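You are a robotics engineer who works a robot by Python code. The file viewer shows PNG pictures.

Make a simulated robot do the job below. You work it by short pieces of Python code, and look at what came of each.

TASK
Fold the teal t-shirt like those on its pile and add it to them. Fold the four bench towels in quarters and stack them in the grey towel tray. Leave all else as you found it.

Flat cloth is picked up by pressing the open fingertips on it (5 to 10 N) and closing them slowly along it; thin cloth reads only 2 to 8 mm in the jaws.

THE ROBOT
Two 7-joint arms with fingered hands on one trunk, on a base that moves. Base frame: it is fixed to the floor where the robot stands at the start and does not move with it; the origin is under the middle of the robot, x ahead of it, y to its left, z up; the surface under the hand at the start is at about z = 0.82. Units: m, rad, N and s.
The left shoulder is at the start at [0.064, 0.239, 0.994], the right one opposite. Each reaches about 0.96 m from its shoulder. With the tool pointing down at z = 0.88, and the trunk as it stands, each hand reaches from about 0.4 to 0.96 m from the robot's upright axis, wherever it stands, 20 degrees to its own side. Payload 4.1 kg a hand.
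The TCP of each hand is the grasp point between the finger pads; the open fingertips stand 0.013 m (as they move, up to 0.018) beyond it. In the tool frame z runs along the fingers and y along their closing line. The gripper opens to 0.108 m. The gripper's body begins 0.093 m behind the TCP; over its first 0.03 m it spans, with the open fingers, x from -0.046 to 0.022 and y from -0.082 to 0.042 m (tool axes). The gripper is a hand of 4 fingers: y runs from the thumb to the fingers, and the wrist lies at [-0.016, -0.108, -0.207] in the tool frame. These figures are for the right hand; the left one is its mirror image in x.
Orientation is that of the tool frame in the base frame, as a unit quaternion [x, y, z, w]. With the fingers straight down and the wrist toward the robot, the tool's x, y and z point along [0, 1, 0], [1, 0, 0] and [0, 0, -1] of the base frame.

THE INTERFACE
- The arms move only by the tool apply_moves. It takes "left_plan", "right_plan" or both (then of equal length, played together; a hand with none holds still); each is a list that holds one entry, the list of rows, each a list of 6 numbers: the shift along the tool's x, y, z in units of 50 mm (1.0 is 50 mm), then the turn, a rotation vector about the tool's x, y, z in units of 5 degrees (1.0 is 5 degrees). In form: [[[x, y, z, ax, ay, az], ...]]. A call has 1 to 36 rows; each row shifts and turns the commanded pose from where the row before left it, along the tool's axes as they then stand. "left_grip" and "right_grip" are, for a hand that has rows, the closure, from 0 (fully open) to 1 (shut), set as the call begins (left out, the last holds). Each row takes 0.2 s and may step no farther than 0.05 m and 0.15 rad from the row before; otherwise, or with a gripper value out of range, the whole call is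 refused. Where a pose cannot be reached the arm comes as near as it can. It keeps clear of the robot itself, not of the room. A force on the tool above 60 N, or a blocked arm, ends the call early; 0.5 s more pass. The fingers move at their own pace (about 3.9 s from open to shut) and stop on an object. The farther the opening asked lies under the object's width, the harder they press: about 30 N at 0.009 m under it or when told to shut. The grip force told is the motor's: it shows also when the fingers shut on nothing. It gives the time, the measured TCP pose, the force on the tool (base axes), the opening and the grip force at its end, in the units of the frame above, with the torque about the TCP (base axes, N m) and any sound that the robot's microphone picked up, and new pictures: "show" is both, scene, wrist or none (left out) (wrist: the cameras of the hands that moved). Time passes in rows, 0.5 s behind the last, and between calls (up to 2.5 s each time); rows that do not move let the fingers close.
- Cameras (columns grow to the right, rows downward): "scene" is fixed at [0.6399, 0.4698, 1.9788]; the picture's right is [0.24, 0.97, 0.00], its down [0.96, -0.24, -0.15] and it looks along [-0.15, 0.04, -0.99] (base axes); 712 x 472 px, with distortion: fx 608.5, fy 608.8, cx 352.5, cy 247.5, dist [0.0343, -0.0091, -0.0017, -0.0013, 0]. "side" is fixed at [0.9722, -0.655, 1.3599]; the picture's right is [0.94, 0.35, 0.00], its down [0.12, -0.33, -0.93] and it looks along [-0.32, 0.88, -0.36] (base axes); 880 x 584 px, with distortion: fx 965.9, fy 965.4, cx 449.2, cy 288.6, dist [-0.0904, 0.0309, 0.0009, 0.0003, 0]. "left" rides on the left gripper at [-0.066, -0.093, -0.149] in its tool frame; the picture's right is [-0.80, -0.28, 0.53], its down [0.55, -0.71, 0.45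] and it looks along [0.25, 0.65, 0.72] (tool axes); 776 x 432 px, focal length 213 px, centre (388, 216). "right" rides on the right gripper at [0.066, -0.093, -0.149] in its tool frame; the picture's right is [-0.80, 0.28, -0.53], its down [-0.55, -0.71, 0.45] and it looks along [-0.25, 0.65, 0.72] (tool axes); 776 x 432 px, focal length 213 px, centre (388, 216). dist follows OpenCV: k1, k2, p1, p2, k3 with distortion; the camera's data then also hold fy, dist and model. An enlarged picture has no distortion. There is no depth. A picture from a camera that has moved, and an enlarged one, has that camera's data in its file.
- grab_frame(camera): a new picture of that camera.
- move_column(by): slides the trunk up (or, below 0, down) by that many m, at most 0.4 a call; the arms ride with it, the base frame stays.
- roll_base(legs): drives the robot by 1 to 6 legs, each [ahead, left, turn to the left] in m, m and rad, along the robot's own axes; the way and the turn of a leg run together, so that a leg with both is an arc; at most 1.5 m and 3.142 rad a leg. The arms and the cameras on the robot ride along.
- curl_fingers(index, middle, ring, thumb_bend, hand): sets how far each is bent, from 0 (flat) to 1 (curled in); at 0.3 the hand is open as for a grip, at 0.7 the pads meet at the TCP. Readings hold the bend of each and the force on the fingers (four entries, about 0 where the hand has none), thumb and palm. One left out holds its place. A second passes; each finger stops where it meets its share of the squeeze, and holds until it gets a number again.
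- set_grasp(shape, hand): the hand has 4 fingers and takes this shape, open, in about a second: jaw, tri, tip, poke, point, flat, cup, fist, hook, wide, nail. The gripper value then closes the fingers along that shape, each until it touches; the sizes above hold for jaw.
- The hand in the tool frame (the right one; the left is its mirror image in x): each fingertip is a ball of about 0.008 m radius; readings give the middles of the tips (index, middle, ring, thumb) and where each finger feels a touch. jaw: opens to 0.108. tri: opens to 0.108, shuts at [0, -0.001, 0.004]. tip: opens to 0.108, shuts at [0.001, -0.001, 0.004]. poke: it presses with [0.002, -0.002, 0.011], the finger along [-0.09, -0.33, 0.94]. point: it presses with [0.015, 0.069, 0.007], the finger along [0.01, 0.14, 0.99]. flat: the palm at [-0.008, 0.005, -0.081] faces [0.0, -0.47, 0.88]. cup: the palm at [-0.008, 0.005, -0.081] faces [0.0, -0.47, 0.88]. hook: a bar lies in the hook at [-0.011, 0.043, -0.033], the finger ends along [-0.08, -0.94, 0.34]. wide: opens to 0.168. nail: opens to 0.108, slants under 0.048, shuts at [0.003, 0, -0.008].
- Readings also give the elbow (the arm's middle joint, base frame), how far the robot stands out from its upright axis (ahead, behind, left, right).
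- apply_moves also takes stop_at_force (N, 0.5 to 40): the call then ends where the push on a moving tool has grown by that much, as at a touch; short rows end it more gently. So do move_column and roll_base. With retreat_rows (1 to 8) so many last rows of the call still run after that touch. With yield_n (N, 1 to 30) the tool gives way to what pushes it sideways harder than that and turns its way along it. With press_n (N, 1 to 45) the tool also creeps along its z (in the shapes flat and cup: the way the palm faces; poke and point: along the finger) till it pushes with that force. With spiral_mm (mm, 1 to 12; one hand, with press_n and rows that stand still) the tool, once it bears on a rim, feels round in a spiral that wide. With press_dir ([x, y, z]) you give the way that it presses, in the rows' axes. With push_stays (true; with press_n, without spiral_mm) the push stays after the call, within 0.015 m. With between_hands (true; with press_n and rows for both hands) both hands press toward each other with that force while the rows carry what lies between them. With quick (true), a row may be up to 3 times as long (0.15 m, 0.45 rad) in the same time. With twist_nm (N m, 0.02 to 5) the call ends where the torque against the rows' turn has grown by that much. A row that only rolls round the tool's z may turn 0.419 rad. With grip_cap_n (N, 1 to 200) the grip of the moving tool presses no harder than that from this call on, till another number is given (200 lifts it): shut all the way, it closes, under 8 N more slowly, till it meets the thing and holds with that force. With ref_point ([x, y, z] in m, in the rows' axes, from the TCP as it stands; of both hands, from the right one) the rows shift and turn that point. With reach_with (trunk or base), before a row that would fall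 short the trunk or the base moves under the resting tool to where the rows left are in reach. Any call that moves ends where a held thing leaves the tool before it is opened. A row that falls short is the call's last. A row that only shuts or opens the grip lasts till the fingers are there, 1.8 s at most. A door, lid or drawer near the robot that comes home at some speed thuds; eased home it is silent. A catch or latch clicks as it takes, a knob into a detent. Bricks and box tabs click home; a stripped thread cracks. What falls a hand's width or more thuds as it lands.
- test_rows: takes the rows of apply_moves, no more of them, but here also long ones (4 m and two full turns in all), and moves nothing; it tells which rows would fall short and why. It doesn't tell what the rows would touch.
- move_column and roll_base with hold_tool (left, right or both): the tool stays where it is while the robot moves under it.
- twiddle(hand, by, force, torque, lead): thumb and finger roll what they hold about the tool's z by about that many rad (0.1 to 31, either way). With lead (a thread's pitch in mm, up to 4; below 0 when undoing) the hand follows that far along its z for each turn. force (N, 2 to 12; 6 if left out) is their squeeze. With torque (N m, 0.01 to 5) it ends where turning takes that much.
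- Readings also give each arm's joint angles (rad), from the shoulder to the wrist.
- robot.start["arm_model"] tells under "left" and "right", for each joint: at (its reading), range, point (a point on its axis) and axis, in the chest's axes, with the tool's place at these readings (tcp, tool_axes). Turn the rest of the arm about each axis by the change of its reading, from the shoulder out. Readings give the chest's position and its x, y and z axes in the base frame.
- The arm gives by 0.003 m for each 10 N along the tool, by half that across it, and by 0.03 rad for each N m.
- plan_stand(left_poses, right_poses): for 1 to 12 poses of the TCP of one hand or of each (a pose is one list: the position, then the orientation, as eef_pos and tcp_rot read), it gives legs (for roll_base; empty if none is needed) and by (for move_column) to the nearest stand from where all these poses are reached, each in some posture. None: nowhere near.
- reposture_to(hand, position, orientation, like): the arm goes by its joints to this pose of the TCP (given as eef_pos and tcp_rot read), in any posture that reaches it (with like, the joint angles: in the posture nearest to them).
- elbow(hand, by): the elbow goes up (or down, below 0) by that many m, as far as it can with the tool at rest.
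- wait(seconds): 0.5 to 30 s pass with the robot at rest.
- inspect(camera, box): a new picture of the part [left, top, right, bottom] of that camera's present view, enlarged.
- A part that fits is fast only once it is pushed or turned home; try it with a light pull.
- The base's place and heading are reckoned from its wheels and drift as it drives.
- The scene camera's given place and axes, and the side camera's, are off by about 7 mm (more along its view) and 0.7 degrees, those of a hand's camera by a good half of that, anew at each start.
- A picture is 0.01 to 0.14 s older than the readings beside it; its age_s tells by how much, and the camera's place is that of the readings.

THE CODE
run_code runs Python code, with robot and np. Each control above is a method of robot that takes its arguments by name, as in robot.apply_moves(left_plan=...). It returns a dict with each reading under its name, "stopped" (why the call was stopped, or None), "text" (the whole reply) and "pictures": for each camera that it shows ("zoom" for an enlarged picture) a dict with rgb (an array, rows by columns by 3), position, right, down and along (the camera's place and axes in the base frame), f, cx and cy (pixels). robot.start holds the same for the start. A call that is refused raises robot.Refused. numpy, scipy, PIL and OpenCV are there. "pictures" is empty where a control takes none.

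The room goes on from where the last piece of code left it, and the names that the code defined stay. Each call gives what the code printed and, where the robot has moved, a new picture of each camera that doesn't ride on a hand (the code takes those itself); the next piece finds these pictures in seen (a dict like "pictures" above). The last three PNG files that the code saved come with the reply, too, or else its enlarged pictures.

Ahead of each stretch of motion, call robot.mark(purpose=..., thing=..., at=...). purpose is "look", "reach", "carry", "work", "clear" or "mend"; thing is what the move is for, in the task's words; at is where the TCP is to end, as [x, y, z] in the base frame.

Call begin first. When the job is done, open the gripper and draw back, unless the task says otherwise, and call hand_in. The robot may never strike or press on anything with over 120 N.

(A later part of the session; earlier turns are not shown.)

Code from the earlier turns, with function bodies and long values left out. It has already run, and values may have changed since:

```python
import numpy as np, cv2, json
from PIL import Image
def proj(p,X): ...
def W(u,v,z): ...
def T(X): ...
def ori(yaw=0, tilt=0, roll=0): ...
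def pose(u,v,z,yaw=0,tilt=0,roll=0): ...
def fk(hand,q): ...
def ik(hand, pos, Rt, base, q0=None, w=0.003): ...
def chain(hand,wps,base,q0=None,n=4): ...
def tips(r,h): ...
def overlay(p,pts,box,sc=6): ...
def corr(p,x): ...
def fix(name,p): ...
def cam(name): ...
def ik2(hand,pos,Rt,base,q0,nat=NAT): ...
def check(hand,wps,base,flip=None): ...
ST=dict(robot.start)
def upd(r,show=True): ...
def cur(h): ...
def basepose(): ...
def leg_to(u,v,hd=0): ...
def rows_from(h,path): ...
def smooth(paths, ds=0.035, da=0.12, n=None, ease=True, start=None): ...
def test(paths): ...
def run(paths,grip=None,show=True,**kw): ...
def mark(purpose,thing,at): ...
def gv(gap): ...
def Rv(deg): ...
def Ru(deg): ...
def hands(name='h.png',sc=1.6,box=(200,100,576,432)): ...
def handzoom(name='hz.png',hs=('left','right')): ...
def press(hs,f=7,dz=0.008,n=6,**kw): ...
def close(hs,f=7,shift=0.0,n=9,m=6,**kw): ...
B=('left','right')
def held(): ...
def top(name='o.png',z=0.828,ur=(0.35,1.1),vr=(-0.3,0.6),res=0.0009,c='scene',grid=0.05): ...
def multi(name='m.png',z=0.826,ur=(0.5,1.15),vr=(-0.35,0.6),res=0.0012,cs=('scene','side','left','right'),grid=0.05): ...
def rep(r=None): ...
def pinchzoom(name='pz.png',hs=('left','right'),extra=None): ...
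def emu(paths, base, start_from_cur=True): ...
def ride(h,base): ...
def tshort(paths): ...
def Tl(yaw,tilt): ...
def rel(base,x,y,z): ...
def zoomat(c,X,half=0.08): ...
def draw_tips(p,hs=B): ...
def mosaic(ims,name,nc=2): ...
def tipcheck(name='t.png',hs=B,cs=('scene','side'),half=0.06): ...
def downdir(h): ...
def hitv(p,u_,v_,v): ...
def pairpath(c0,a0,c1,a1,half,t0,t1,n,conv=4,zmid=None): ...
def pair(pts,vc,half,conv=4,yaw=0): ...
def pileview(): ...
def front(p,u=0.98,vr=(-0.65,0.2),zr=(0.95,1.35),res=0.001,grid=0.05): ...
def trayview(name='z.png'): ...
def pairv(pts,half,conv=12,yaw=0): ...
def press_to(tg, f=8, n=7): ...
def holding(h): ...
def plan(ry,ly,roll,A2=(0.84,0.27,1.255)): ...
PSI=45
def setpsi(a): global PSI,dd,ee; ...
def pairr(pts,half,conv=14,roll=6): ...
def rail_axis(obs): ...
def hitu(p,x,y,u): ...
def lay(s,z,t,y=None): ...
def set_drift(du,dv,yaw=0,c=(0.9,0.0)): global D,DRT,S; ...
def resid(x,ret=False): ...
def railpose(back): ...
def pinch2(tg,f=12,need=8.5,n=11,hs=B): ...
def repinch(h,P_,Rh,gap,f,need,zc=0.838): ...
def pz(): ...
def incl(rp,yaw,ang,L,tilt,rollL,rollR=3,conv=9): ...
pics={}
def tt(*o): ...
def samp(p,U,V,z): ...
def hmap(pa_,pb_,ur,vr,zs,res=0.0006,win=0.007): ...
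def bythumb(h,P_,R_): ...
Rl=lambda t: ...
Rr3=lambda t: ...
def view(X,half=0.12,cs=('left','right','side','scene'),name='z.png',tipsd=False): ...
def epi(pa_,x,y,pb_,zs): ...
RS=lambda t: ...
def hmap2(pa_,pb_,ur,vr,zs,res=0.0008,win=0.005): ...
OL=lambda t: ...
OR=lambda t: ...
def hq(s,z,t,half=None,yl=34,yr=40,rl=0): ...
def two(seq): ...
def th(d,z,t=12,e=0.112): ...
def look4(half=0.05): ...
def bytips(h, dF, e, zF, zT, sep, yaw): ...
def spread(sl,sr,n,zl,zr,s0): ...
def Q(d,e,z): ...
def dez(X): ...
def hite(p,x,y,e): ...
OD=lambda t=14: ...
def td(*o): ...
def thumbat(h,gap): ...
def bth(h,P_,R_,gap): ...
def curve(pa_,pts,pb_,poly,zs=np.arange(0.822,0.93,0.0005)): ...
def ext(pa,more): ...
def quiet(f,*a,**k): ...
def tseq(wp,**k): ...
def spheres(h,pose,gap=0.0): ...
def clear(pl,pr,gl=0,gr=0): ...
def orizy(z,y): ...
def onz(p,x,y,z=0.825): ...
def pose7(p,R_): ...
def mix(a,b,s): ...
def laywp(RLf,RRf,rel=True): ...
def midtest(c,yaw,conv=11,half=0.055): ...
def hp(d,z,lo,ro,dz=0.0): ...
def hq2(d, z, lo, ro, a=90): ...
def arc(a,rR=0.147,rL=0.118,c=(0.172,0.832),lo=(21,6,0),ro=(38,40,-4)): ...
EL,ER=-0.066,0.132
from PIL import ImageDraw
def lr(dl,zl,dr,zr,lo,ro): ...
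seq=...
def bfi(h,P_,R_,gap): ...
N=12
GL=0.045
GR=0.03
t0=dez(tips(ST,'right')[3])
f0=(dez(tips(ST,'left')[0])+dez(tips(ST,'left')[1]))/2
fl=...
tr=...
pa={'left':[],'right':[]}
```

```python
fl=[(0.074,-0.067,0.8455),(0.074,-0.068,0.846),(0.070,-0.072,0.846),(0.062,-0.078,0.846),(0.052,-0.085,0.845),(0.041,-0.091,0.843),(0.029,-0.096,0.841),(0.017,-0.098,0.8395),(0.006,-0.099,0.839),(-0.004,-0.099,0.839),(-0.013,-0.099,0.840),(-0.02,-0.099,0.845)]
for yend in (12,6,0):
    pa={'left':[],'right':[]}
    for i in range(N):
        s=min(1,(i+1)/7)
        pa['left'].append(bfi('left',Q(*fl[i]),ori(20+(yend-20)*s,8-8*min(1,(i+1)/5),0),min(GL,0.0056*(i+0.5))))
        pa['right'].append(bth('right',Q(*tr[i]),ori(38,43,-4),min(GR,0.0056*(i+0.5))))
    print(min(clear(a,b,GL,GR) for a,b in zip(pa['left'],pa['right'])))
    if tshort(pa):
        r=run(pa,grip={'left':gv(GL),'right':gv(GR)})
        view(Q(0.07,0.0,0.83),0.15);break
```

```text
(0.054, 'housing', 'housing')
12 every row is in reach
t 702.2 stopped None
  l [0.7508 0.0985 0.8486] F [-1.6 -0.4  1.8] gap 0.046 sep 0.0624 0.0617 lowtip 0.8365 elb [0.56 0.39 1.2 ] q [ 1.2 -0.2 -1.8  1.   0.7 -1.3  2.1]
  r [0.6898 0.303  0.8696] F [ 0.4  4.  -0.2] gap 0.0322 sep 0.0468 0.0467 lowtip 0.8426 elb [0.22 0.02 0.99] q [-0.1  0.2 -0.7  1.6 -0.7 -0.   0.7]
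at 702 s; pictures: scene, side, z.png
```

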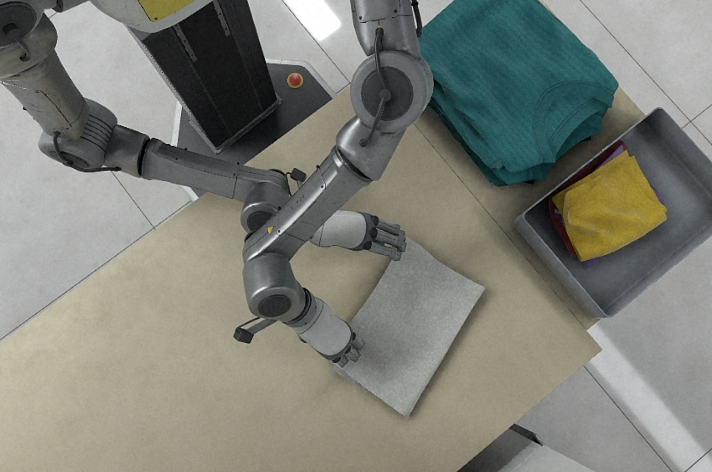

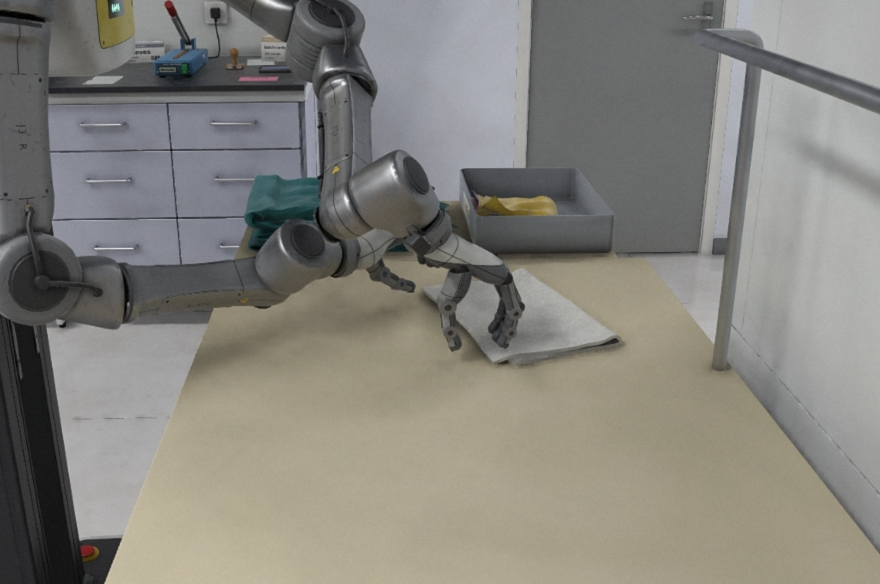

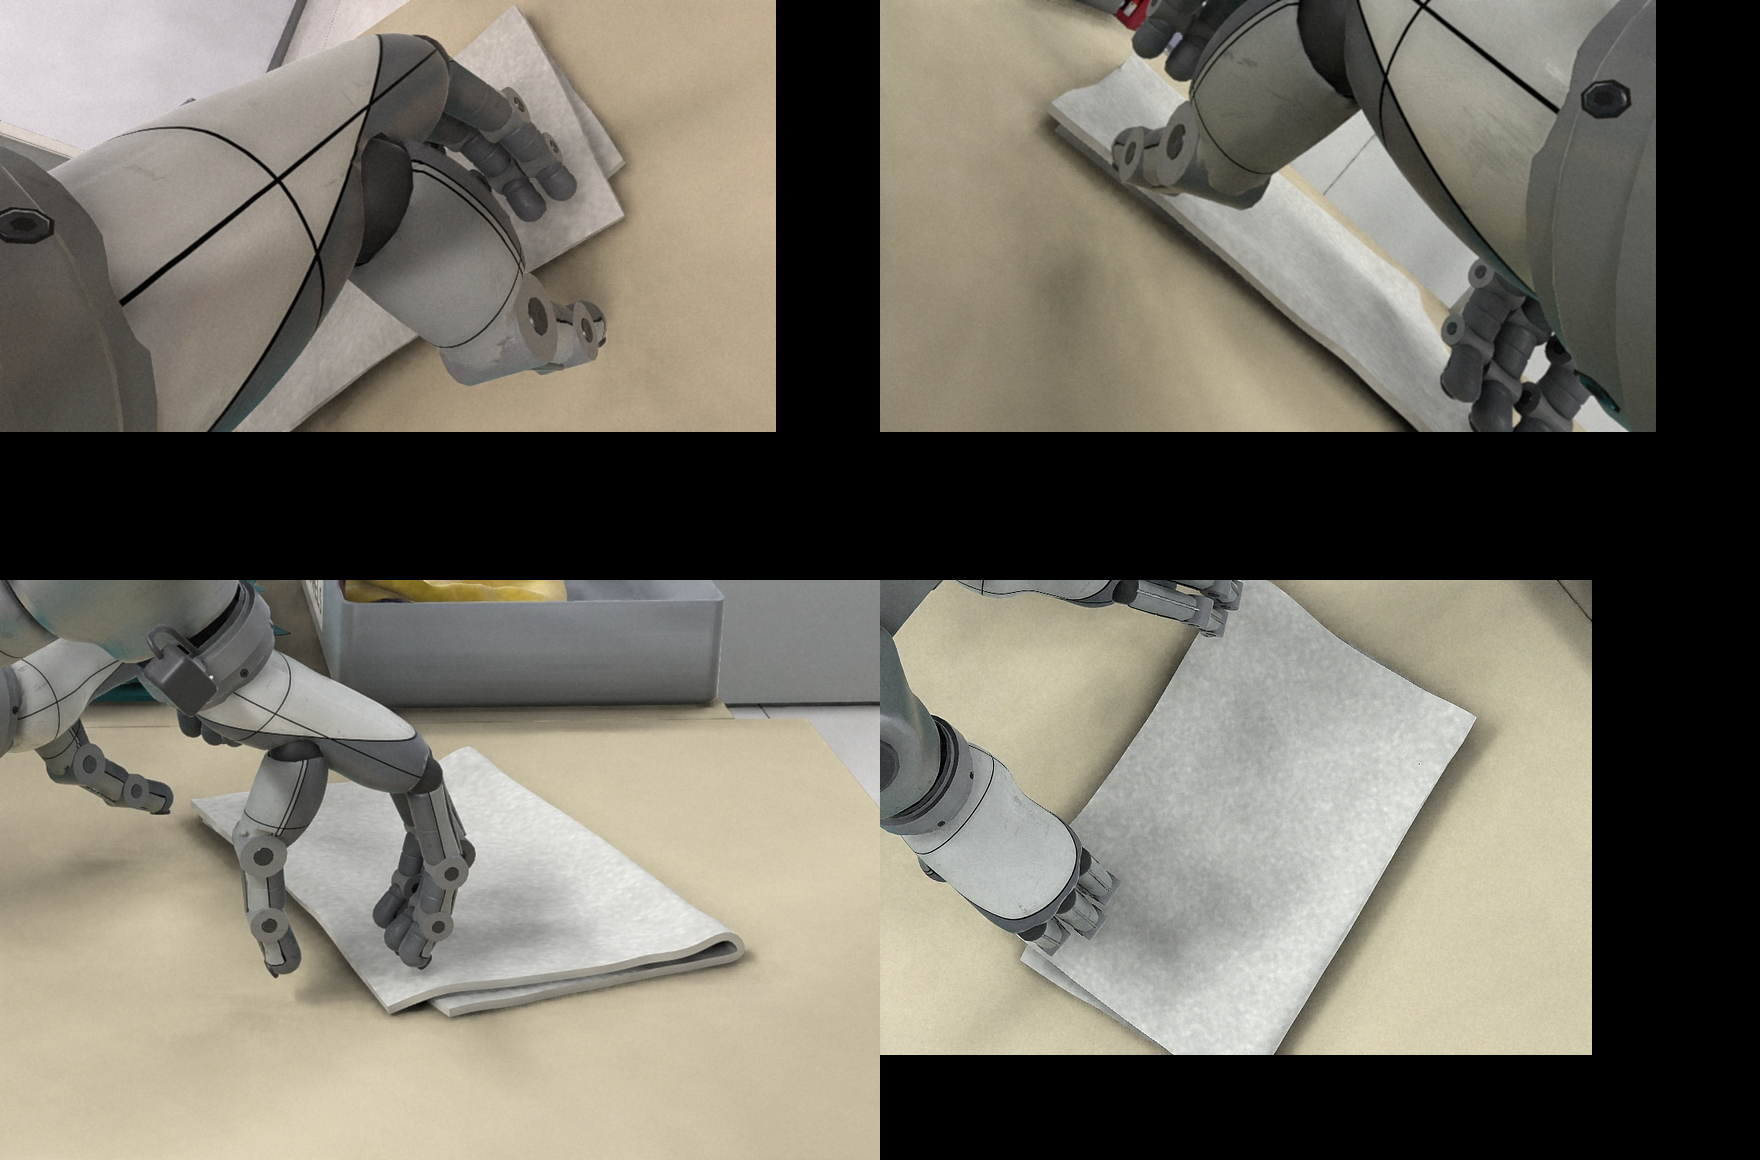

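```python
l_,r_,s_,c_=pics['left'],pics['right'],pics['side'],pics['scene']
print('top R',onz(s_,390,424,0.826),onz(l_,625,215,0.826));td((s_,390,424),(l_,625,215))
print('bot R',onz(s_,451,429,0.825),onz(l_,625,164,0.825),onz(c_,1020-880,959-580,0.825))
print('top L');td((s_,192,220),(r_,1049-880,101))
print('bot L');td((s_,200,238),(r_,1056-880,127))
print('fold L',onz(c_,1476-880,718-580,0.835));td((c_,1476-880,718-580),(s_,470,167))
print('fold R');td((s_,743,365),(l_,516,6))
ps=multi(z=0.829,ur=(0.6,1.05),vr=(0.0,0.5),res=0.0007,cs=('scene','side'))
```

```text
top R [-0.0345 -0.119   0.826 ] [-0.0435 -0.1202  0.826 ]
[-0.0393 -0.1209  0.8258] [0.0036 0.0036]
bot R [-0.0111 -0.135   0.825 ] [-0.0219 -0.1352  0.825 ] [-0.0124 -0.1373  0.825 ]
top L
[0.0046 0.1503 0.8298] [0.0002 0.0002]
bot L
[0.0042 0.1403 0.8223] [0.0005 0.0005]
fold L [0.1756 0.1236 0.835 ]
[0.1728 0.1234 0.8422] [0.002 0.002]
fold R
[ 0.1454 -0.1528  0.831 ] [0.0013 0.0013]
at 702 s; pictures: m.png
```

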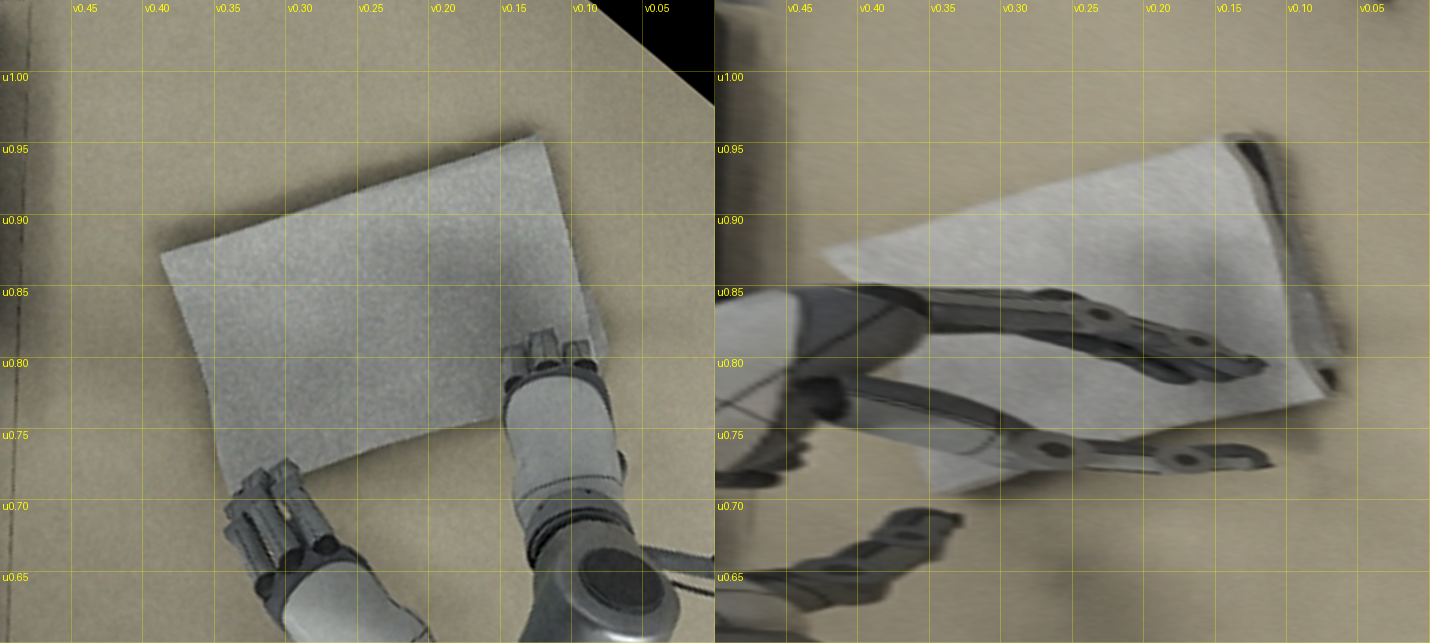

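```python
Mh=Q(-0.011,0.008,0);Mf=Q(0.161,-0.015,0);CORN={k:Q(*v,0) for k,v in dict(tR=(-0.039,-0.121),bR=(-0.015,-0.136),tL=(0.005,0.150),bL=(0.004,0.140),fL=(0.174,0.123),fR=(0.148,-0.153)).items()}
v_=Mf-Mh;P0=Mh.copy();setpsi(np.degrees(np.arctan2(v_[1],v_[0])));print(PSI,np.linalg.norm(v_),P0)
cl,cr=cur('left'),cur('right')
def pinchposes(z,cl_=9,cr_=13):
    return (Q(0.139,0,z),ori(PSI-90-cl_,2,-6)),(Q(0.037,0,z),ori(PSI-90+cr_,2,6))
pl,pr=pinchposes(0.87);pl2,pr2=pinchposes(0.841)
wp={'left':[(cl[0]+[0.025,0.005,0.06],ori(5,0,0)),(np.array([0.86,0.17,0.96]),ori(-25,0,-3)),(np.array([0.89,0.24,0.93]),ori(-62,2,-6)),pl,pl2],
    'right':[(cr[0]+[0.0,-0.005,0.012],cr[1]),(np.array([0.71,0.265,0.91]),ori(22,32,0)),(np.array([0.76,0.225,0.905]),ori(-22,12,4)),pr,pr2]}
pa=smooth(wp,ds=0.04,da=0.135)
print([clear(a,b,0.06,0.06)[0] for a,b in zip(pa['left'],pa['right'])])
tshort(pa)
```

```text
15.576410046099761 0.17353097706173395 [0.7469 0.2069 0.    ]
[0.067, 0.093, 0.103, 0.097, 0.078, 0.061, 0.051, 0.048, 0.053, 0.052, 0.054, 0.059, 0.064, 0.07, 0.063, 0.046, 0.026, 0.007, -0.008, -0.013, -0.013]
21 left hand would fall short: row 19, 20, 21 (row 19: the arm is stretched; short by 0.005 m and 0.017 rad; the last pose is in reach with the trunk moved by -0.05 m; with reach_with the robot looks for a place from which the rows are in reach)
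at 702 s; pictures: scene, side
```

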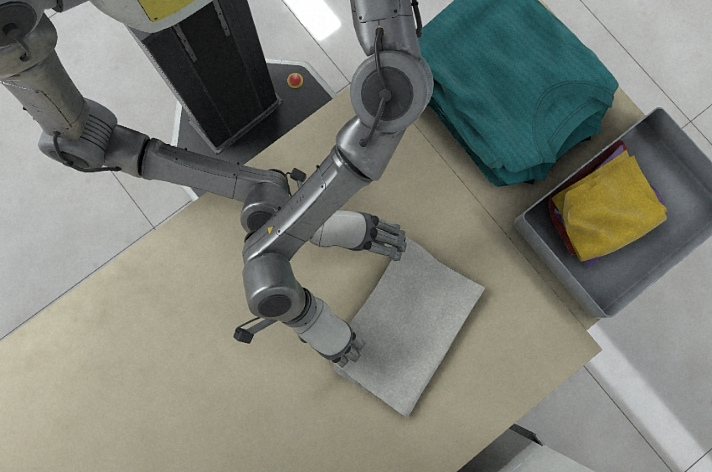

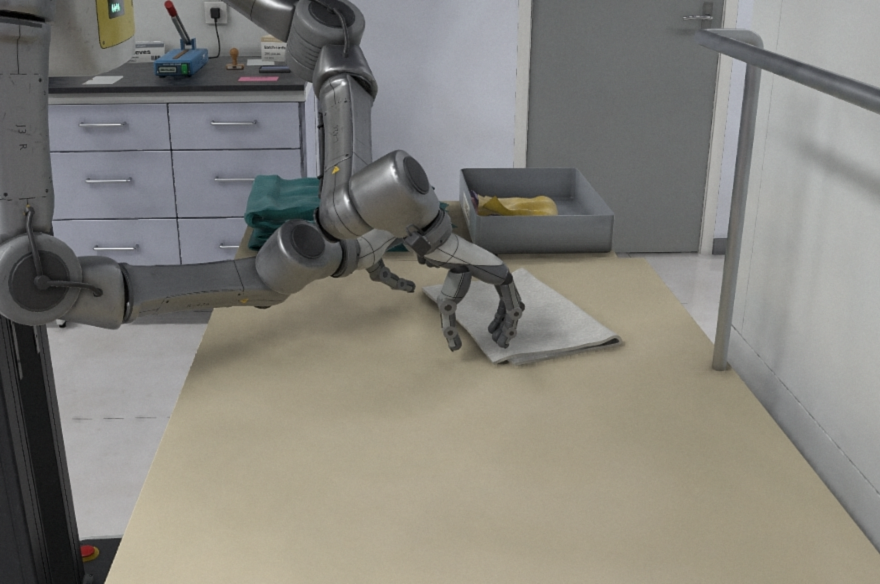

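```python
print(basepose(),ST['chest_position'] if 'chest_position' in ST else [k for k in ST if 'chest' in k])
def pinchposes(z,cl_=10,cr_=13):
    return (Q(0.141,0,z),ori(PSI-90-cl_,2,-7)),(Q(0.034,0,z),ori(PSI-90+cr_,2,7))
for dz in (0.04,0.06,0.08):
    pl,pr=pinchposes(0.87+dz);pl2,pr2=pinchposes(0.834+dz)
    up=pairr([(0.82,0.24,0.90+dz,4,-72),(0.83,0.27,1.0+dz,10,-50),(0.90,0.30,1.08+dz,18,-18.2)],0.0535,11.5,7)
    wp={'left':[(cl[0]+[0.025,0.005,0.06],ori(5,0,0)),(np.array([0.86,0.17,0.96+dz]),ori(-25,0,-3)),(np.array([0.89,0.24,0.93+dz]),ori(-62,2,-6)),pl,pl2]+up['left'],
    'right':[(cr[0]+[0.0,-0.005,0.012],cr[1]),(np.array([0.71,0.265,0.91+dz]),ori(22,32,0)),(np.array([0.76,0.225,0.905+dz]),ori(-22,12,4)),pr,pr2]+up['right']}
    print(dz,tseq(wp,ds=0.05,da=0.15))
```

```text
(np.float64(0.1689292129902348), np.float64(0.3195325038215986), np.float64(-0.7660261791493305), 1.3669) ['chest position', 'chest axes']
0.04 (False, '26 left hand would fall short: row 17 (row 17: the arm is stretched; short by 0.019 m and 0.017 rad; another posture of the arm reaches the last pose; with reach_with the robot looks for a place from which the rows are in reach)\n')
0.06 (True, '26 every row is in reach\n')
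0.08 (True, '26 every row is in reach\n')
at 702 s; pictures: scene, side
```

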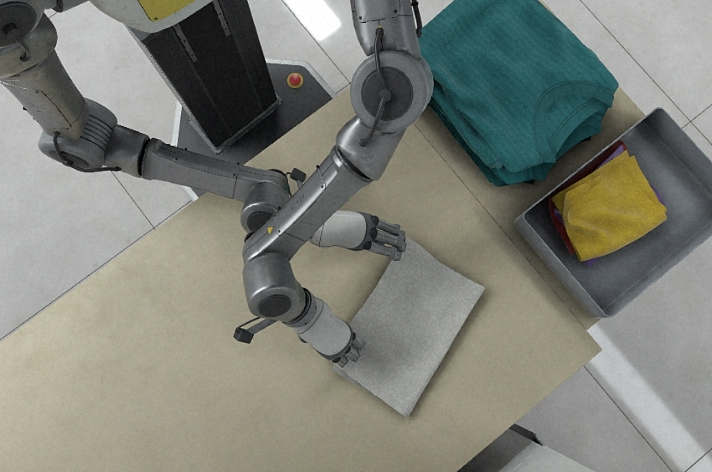

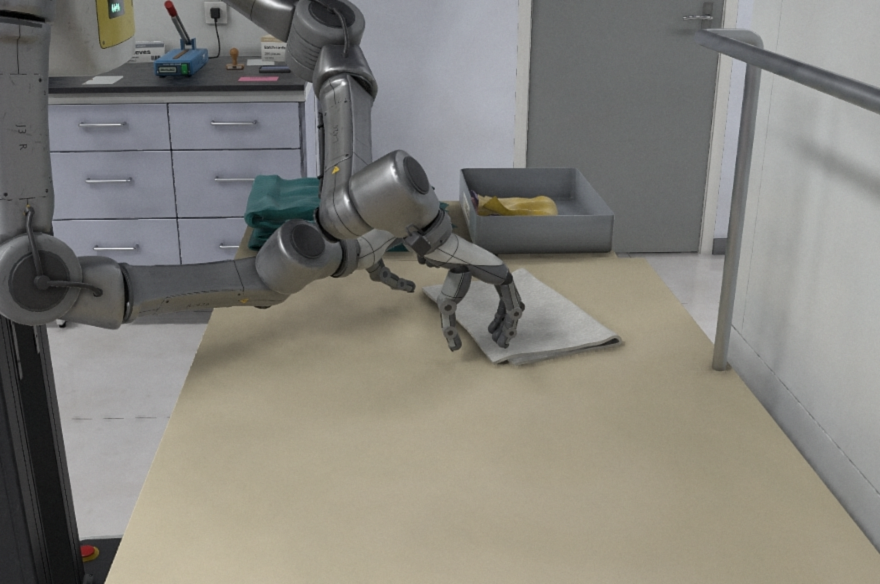

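```python
dz=0.08;GP=0.06
pl,pr=pinchposes(0.865+dz)
wp={'left':[(cl[0]+[0.025,0.005,0.07],ori(5,0,0)),(np.array([0.86,0.17,0.99]),ori(-25,0,-3)),(np.array([0.89,0.24,0.975]),ori(-62,2,-6)),pl],
    'right':[(cr[0]+[0.0,-0.005,0.02],cr[1]),(np.array([0.71,0.265,0.935]),ori(22,32,0)),(np.array([0.76,0.225,0.95]),ori(-22,12,4)),pr]}
pa=smooth(wp,ds=0.04,da=0.135)
print([clear(a,b,0.06,0.06)[0] for a,b in zip(pa['left'],pa['right'])])
mark('reach','white towel',Q(0.141,0,0.865))
if tshort(pa):
    r=run(pa,grip={'left':gv(GP),'right':gv(GP)})
```

```text
[0.066, 0.09, 0.104, 0.1, 0.083, 0.066, 0.054, 0.048, 0.052, 0.051, 0.054, 0.059, 0.064, 0.07, 0.065, 0.052, 0.035, 0.018, 0.005, -0.001]
20 every row is in reach
t 707.1 stopped None
  l [0.8827 0.2455 0.9448] F [-0.4 -0.   2.9] gap 0.0588 sep 0.0765 0.0768 lowtip 0.9330 elb [0.63 0.52 1.27] q [ 1.3  0.2 -1.3  0.8  2.  -0.9 -0.9]
  r [0.7792 0.2169 0.9464] F [0.7 1.8 1.4] gap 0.0582 sep 0.0743 0.0757 lowtip 0.9332 elb [0.42 0.12 1.03] q [ 0.4 -0.  -0.6  1.5 -0.5 -1.9  1.6]
at 707 s; pictures: scene, side
```

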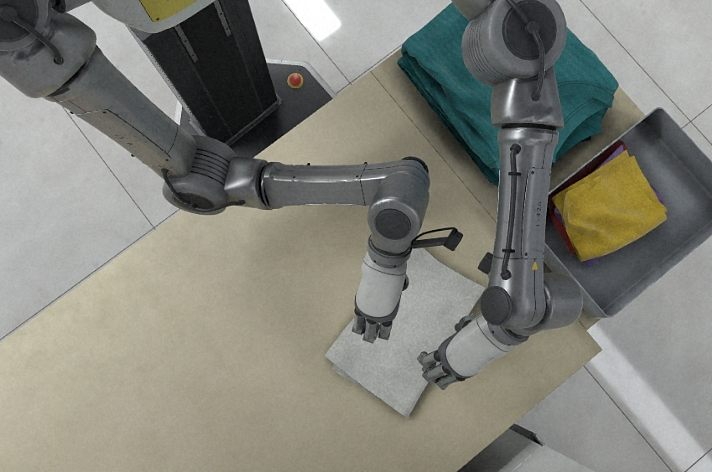

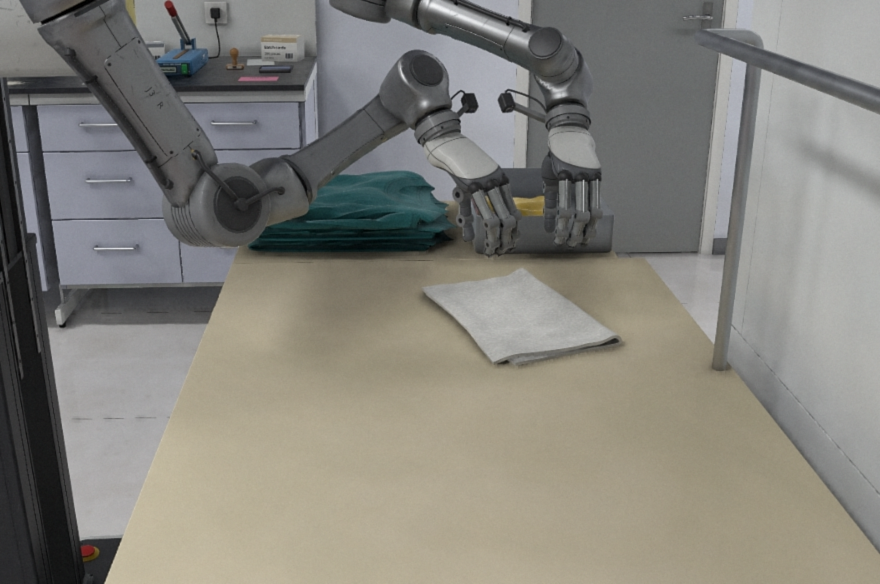

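```python
def overlay(cs=('left','right'),pts=None,name='h.png',sc=1):
    ims=[]
    for c in cs:
        p=cam(c);pics[c]=p;I=Image.fromarray(np.clip(p['rgb']*1.2,0,255).astype('uint8'));dr=ImageDraw.Draw(I)
        for k,X in (pts or {}).items():
            q=proj(p,W(*X))[0];dr.ellipse([q[0]-2,q[1]-2,q[0]+2,q[1]+2],fill='red');dr.text((q[0]+4,q[1]),k,fill='red')
        ims.append(I)
    mosaic(ims,name)
zz=dict(tR=0.826,bR=0.825,tL=0.83,bL=0.825,fL=0.84,fR=0.831)
overlay(pts={k:v+[0,0,zz[k]] for k,v in CORN.items()})
ps=multi(z=0.829,ur=(0.6,1.05),vr=(0.0,0.5),res=0.0007,cs=('left','right'))
```

```text
at 707 s; pictures: h.png, m.png
```

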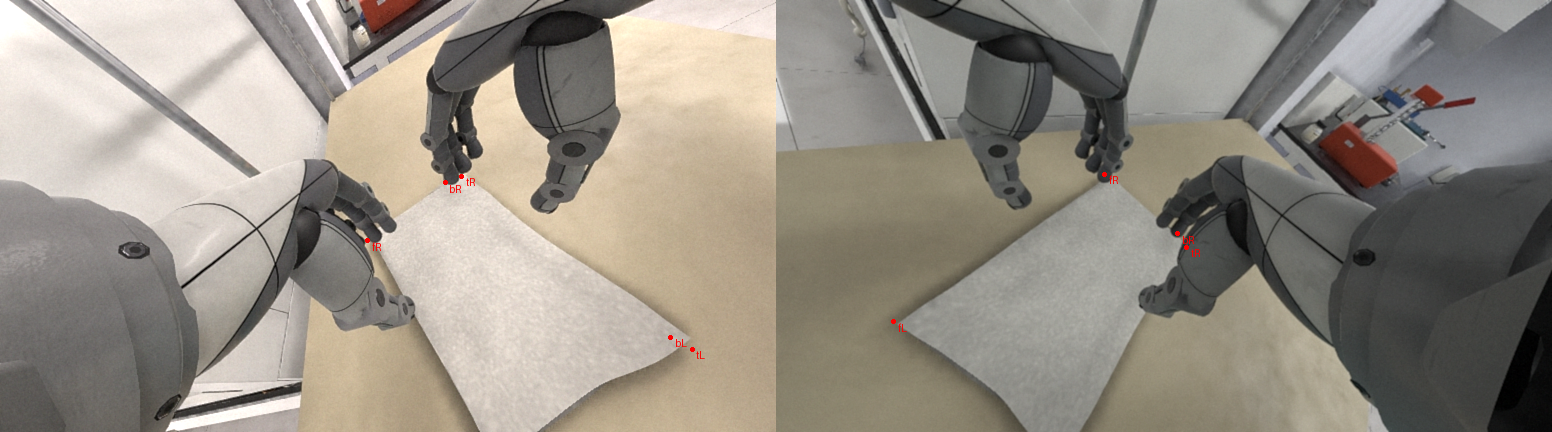

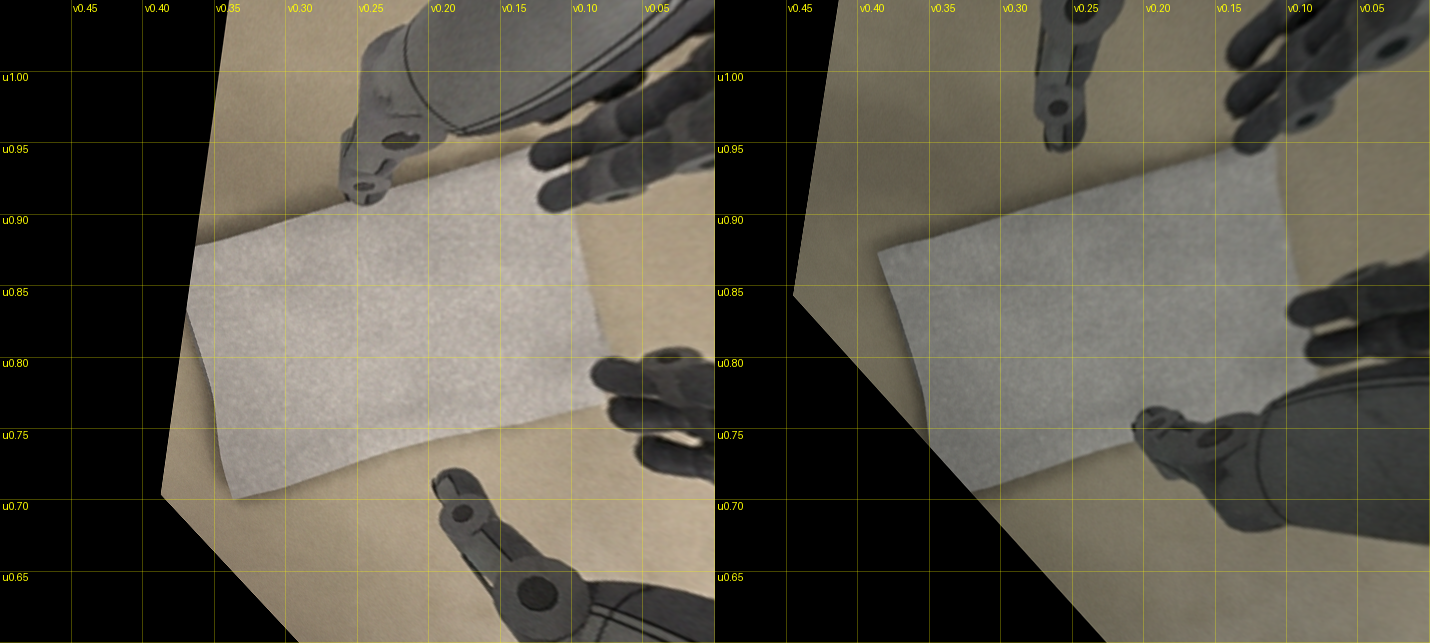

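```python
mark('reach','white towel',Q(0.141,0,0.838))
r=upd(robot.move_column(by=-0.08))
pl,pr=(Q(0.141,0,0.84),ori(PSI-100,2,-6)),(Q(0.037,0,0.84),ori(PSI-77,2,6))
r=pinch2({'left':[pl],'right':[pr]},f=9,need=5.5,n=13)
print([holding(h) for h in B])
for h in B: print([dez(x).tolist() for x in tips(ST,h)])
view(Q(0.09,0,0.84),0.15)
```

```text
t 708.7 stopped None
  l [0.8828 0.2458 0.866 ] F [0.4 0.8 0.8] gap 0.0588 sep 0.0765 0.0768 lowtip 0.8542 elb [0.63 0.52 1.19] q [ 1.3  0.2 -1.3  0.8  2.  -0.9 -0.9]
  r [0.7785 0.2176 0.8668] F [0.  1.5 1.1] gap 0.0582 sep 0.0743 0.0757 lowtip 0.8536 elb [0.42 0.12 0.95] q [ 0.4 -0.  -0.6  1.5 -0.5 -1.9  1.7]
3 every row is in reach
t 711.2 stopped None
  l [0.8828 0.2437 0.8409] F [ 0.8 -1.1  8.6] gap 0.0606 sep 0.0751 0.0740 lowtip 0.8276 elb [0.62 0.5  1.18] q [ 1.3  0.2 -1.3  0.6  2.  -0.9 -1. ]
  r [0.7829 0.2164 0.8387] F [-2.1 -0.4  9.5] gap 0.0595 sep 0.0743 0.0744 lowtip 0.8257 elb [0.43 0.11 0.95] q [ 0.5  0.  -0.7  1.5 -0.4 -1.9  1.7]
t 716.9 stopped None
  l [0.8817 0.2431 0.8425] F [-2.1 -2.5  9.4] gap 0.0 sep 0.0173 0.0175 lowtip 0.8285 elb [0.62 0.5  1.18] q [ 1.3  0.2 -1.3  0.6  2.  -0.9 -1. ]
  r [0.7845 0.2171 0.839 ] F [ 4.5 -0.6  9.4] gap 0.0 sep 0.0181 0.0173 lowtip 0.8254 elb [0.43 0.11 0.95] q [ 0.5  0.  -0.7  1.5 -0.4 -1.9  1.7]
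[np.True_, np.True_]
[[0.1281, -0.0025, 0.8388], [0.1468, -0.0061, 0.8365], [0.1654, -0.009, 0.8377], [0.1416, 0.0127, 0.8392]]
[[0.0488, -0.0019, 0.8352], [0.0267, -0.0063, 0.8334], [0.0121, -0.0049, 0.8361], [0.0368, 0.014, 0.8356]]
at 717 s; pictures: scene, side, z.png
```

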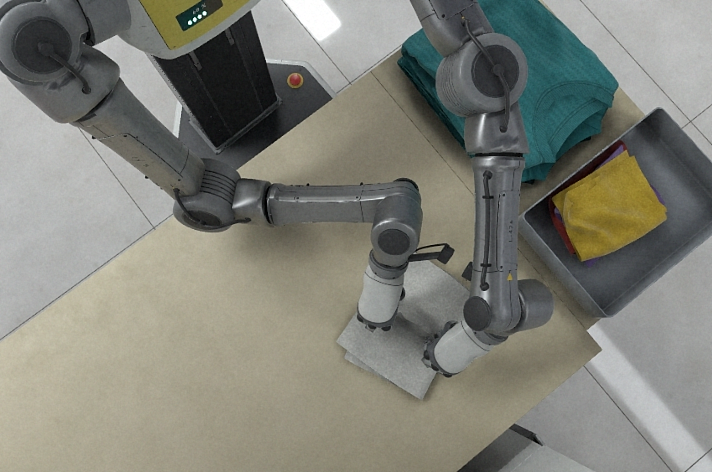

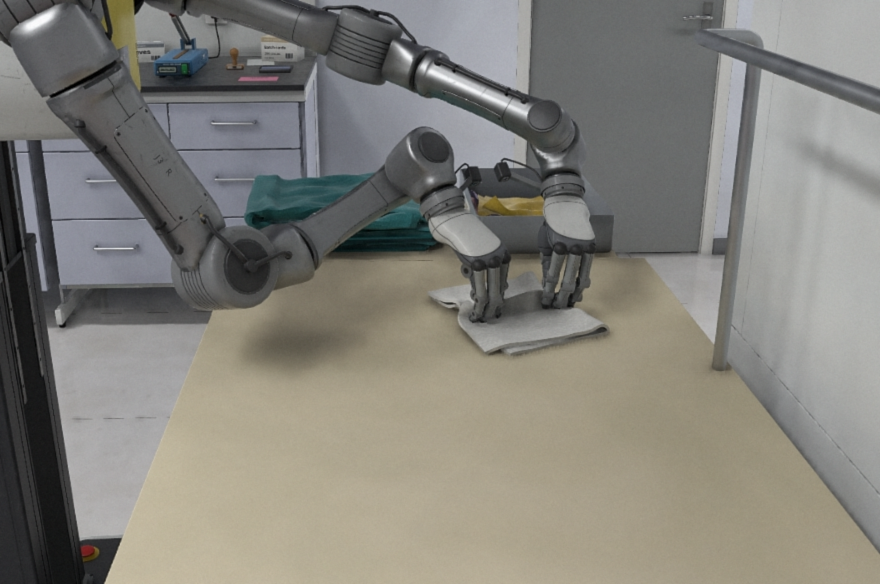

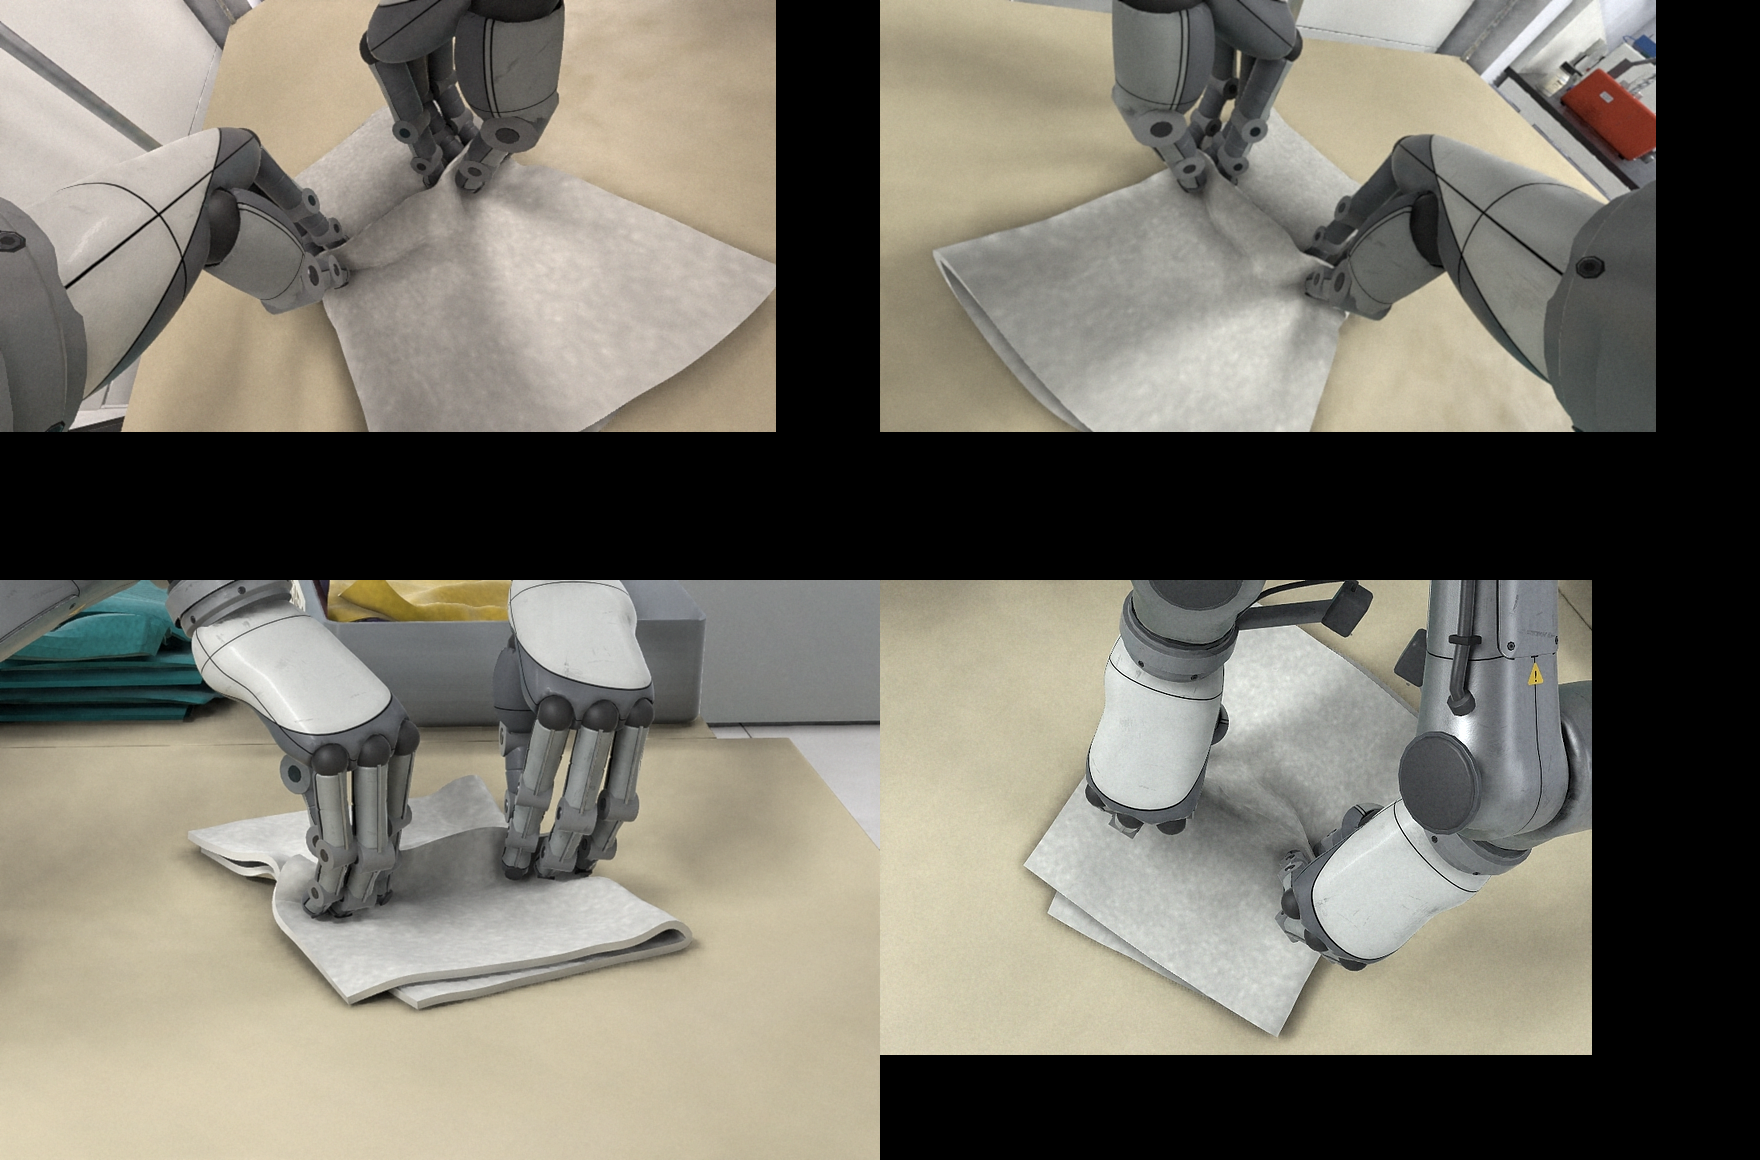

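```python
l_,r_,s_,c_=pics['left'],pics['right'],pics['side'],pics['scene']
for k,v in CORN.items(): print(k,dez(W(*v))[:2])
print('tR',onz(c_,1024-880,866-580,0.826),onz(s_,352,417,0.826))
print('bR',onz(c_,1047-880,912-580,0.825),onz(s_,417,421,0.825))
print('fR',onz(c_,1278-880,1036-580,0.832));td((c_,1278-880,1036-580),(s_,690,358))
print('tL',onz(s_,189,251,0.831),' fL');td((s_,472,195),(r_,933-880,251))
print(onz(l_,775,288,0.83))
```

```text
tR [-0.0107 -0.1316]
bR [ 0.0151 -0.1433]
tL [-0.003   0.1429]
bL [-0.0026  0.1328]
fL [0.1681 0.1385]
fR [ 0.1789 -0.1385]
tR [-0.0041 -0.0995  0.826 ] [-0.0033 -0.0989  0.826 ]
bR [ 0.0241 -0.1149  0.825 ] [ 0.0249 -0.1117  0.825 ]
fR [ 0.1847 -0.0964  0.832 ]
[ 0.1844 -0.0959  0.8278] [0.0011 0.0011]
tL [-0.0029  0.1211  0.831 ]  fL
[0.1651 0.1136 0.8461] [0.0005 0.0005]
[0.0004 0.1191 0.83  ]
at 717 s; pictures: none, as the robot has not moved
```

```python
mark('work','white towel',cur('left')[0]+[0,0,0.105])
r=upd(robot.move_column(by=0.105))
print([holding(h) for h in B],basepose())
view(Q(0.09,0,0.89),0.12)
```

```text
t 718.8 stopped None
  l [0.8823 0.2439 0.9431] F [-2.9  0.3  0.8] gap 0.0 sep 0.0157 0.0159 lowtip 0.9291 elb [0.62 0.5  1.28] q [ 1.2  0.2 -1.3  0.7  2.  -0.9 -1. ]
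  r [0.7845 0.2168 0.9392] F [3.4 1.1 0.4] gap 0.0 sep 0.0181 0.0173 lowtip 0.9257 elb [0.43 0.11 1.06] q [ 0.5  0.  -0.7  1.5 -0.4 -1.9  1.7]
[np.True_, np.True_] (np.float64(0.1689292129902348), np.float64(0.3195325038215986), np.float64(-0.7660261791493305), 1.3912)
at 719 s; pictures: scene, side, z.png
```

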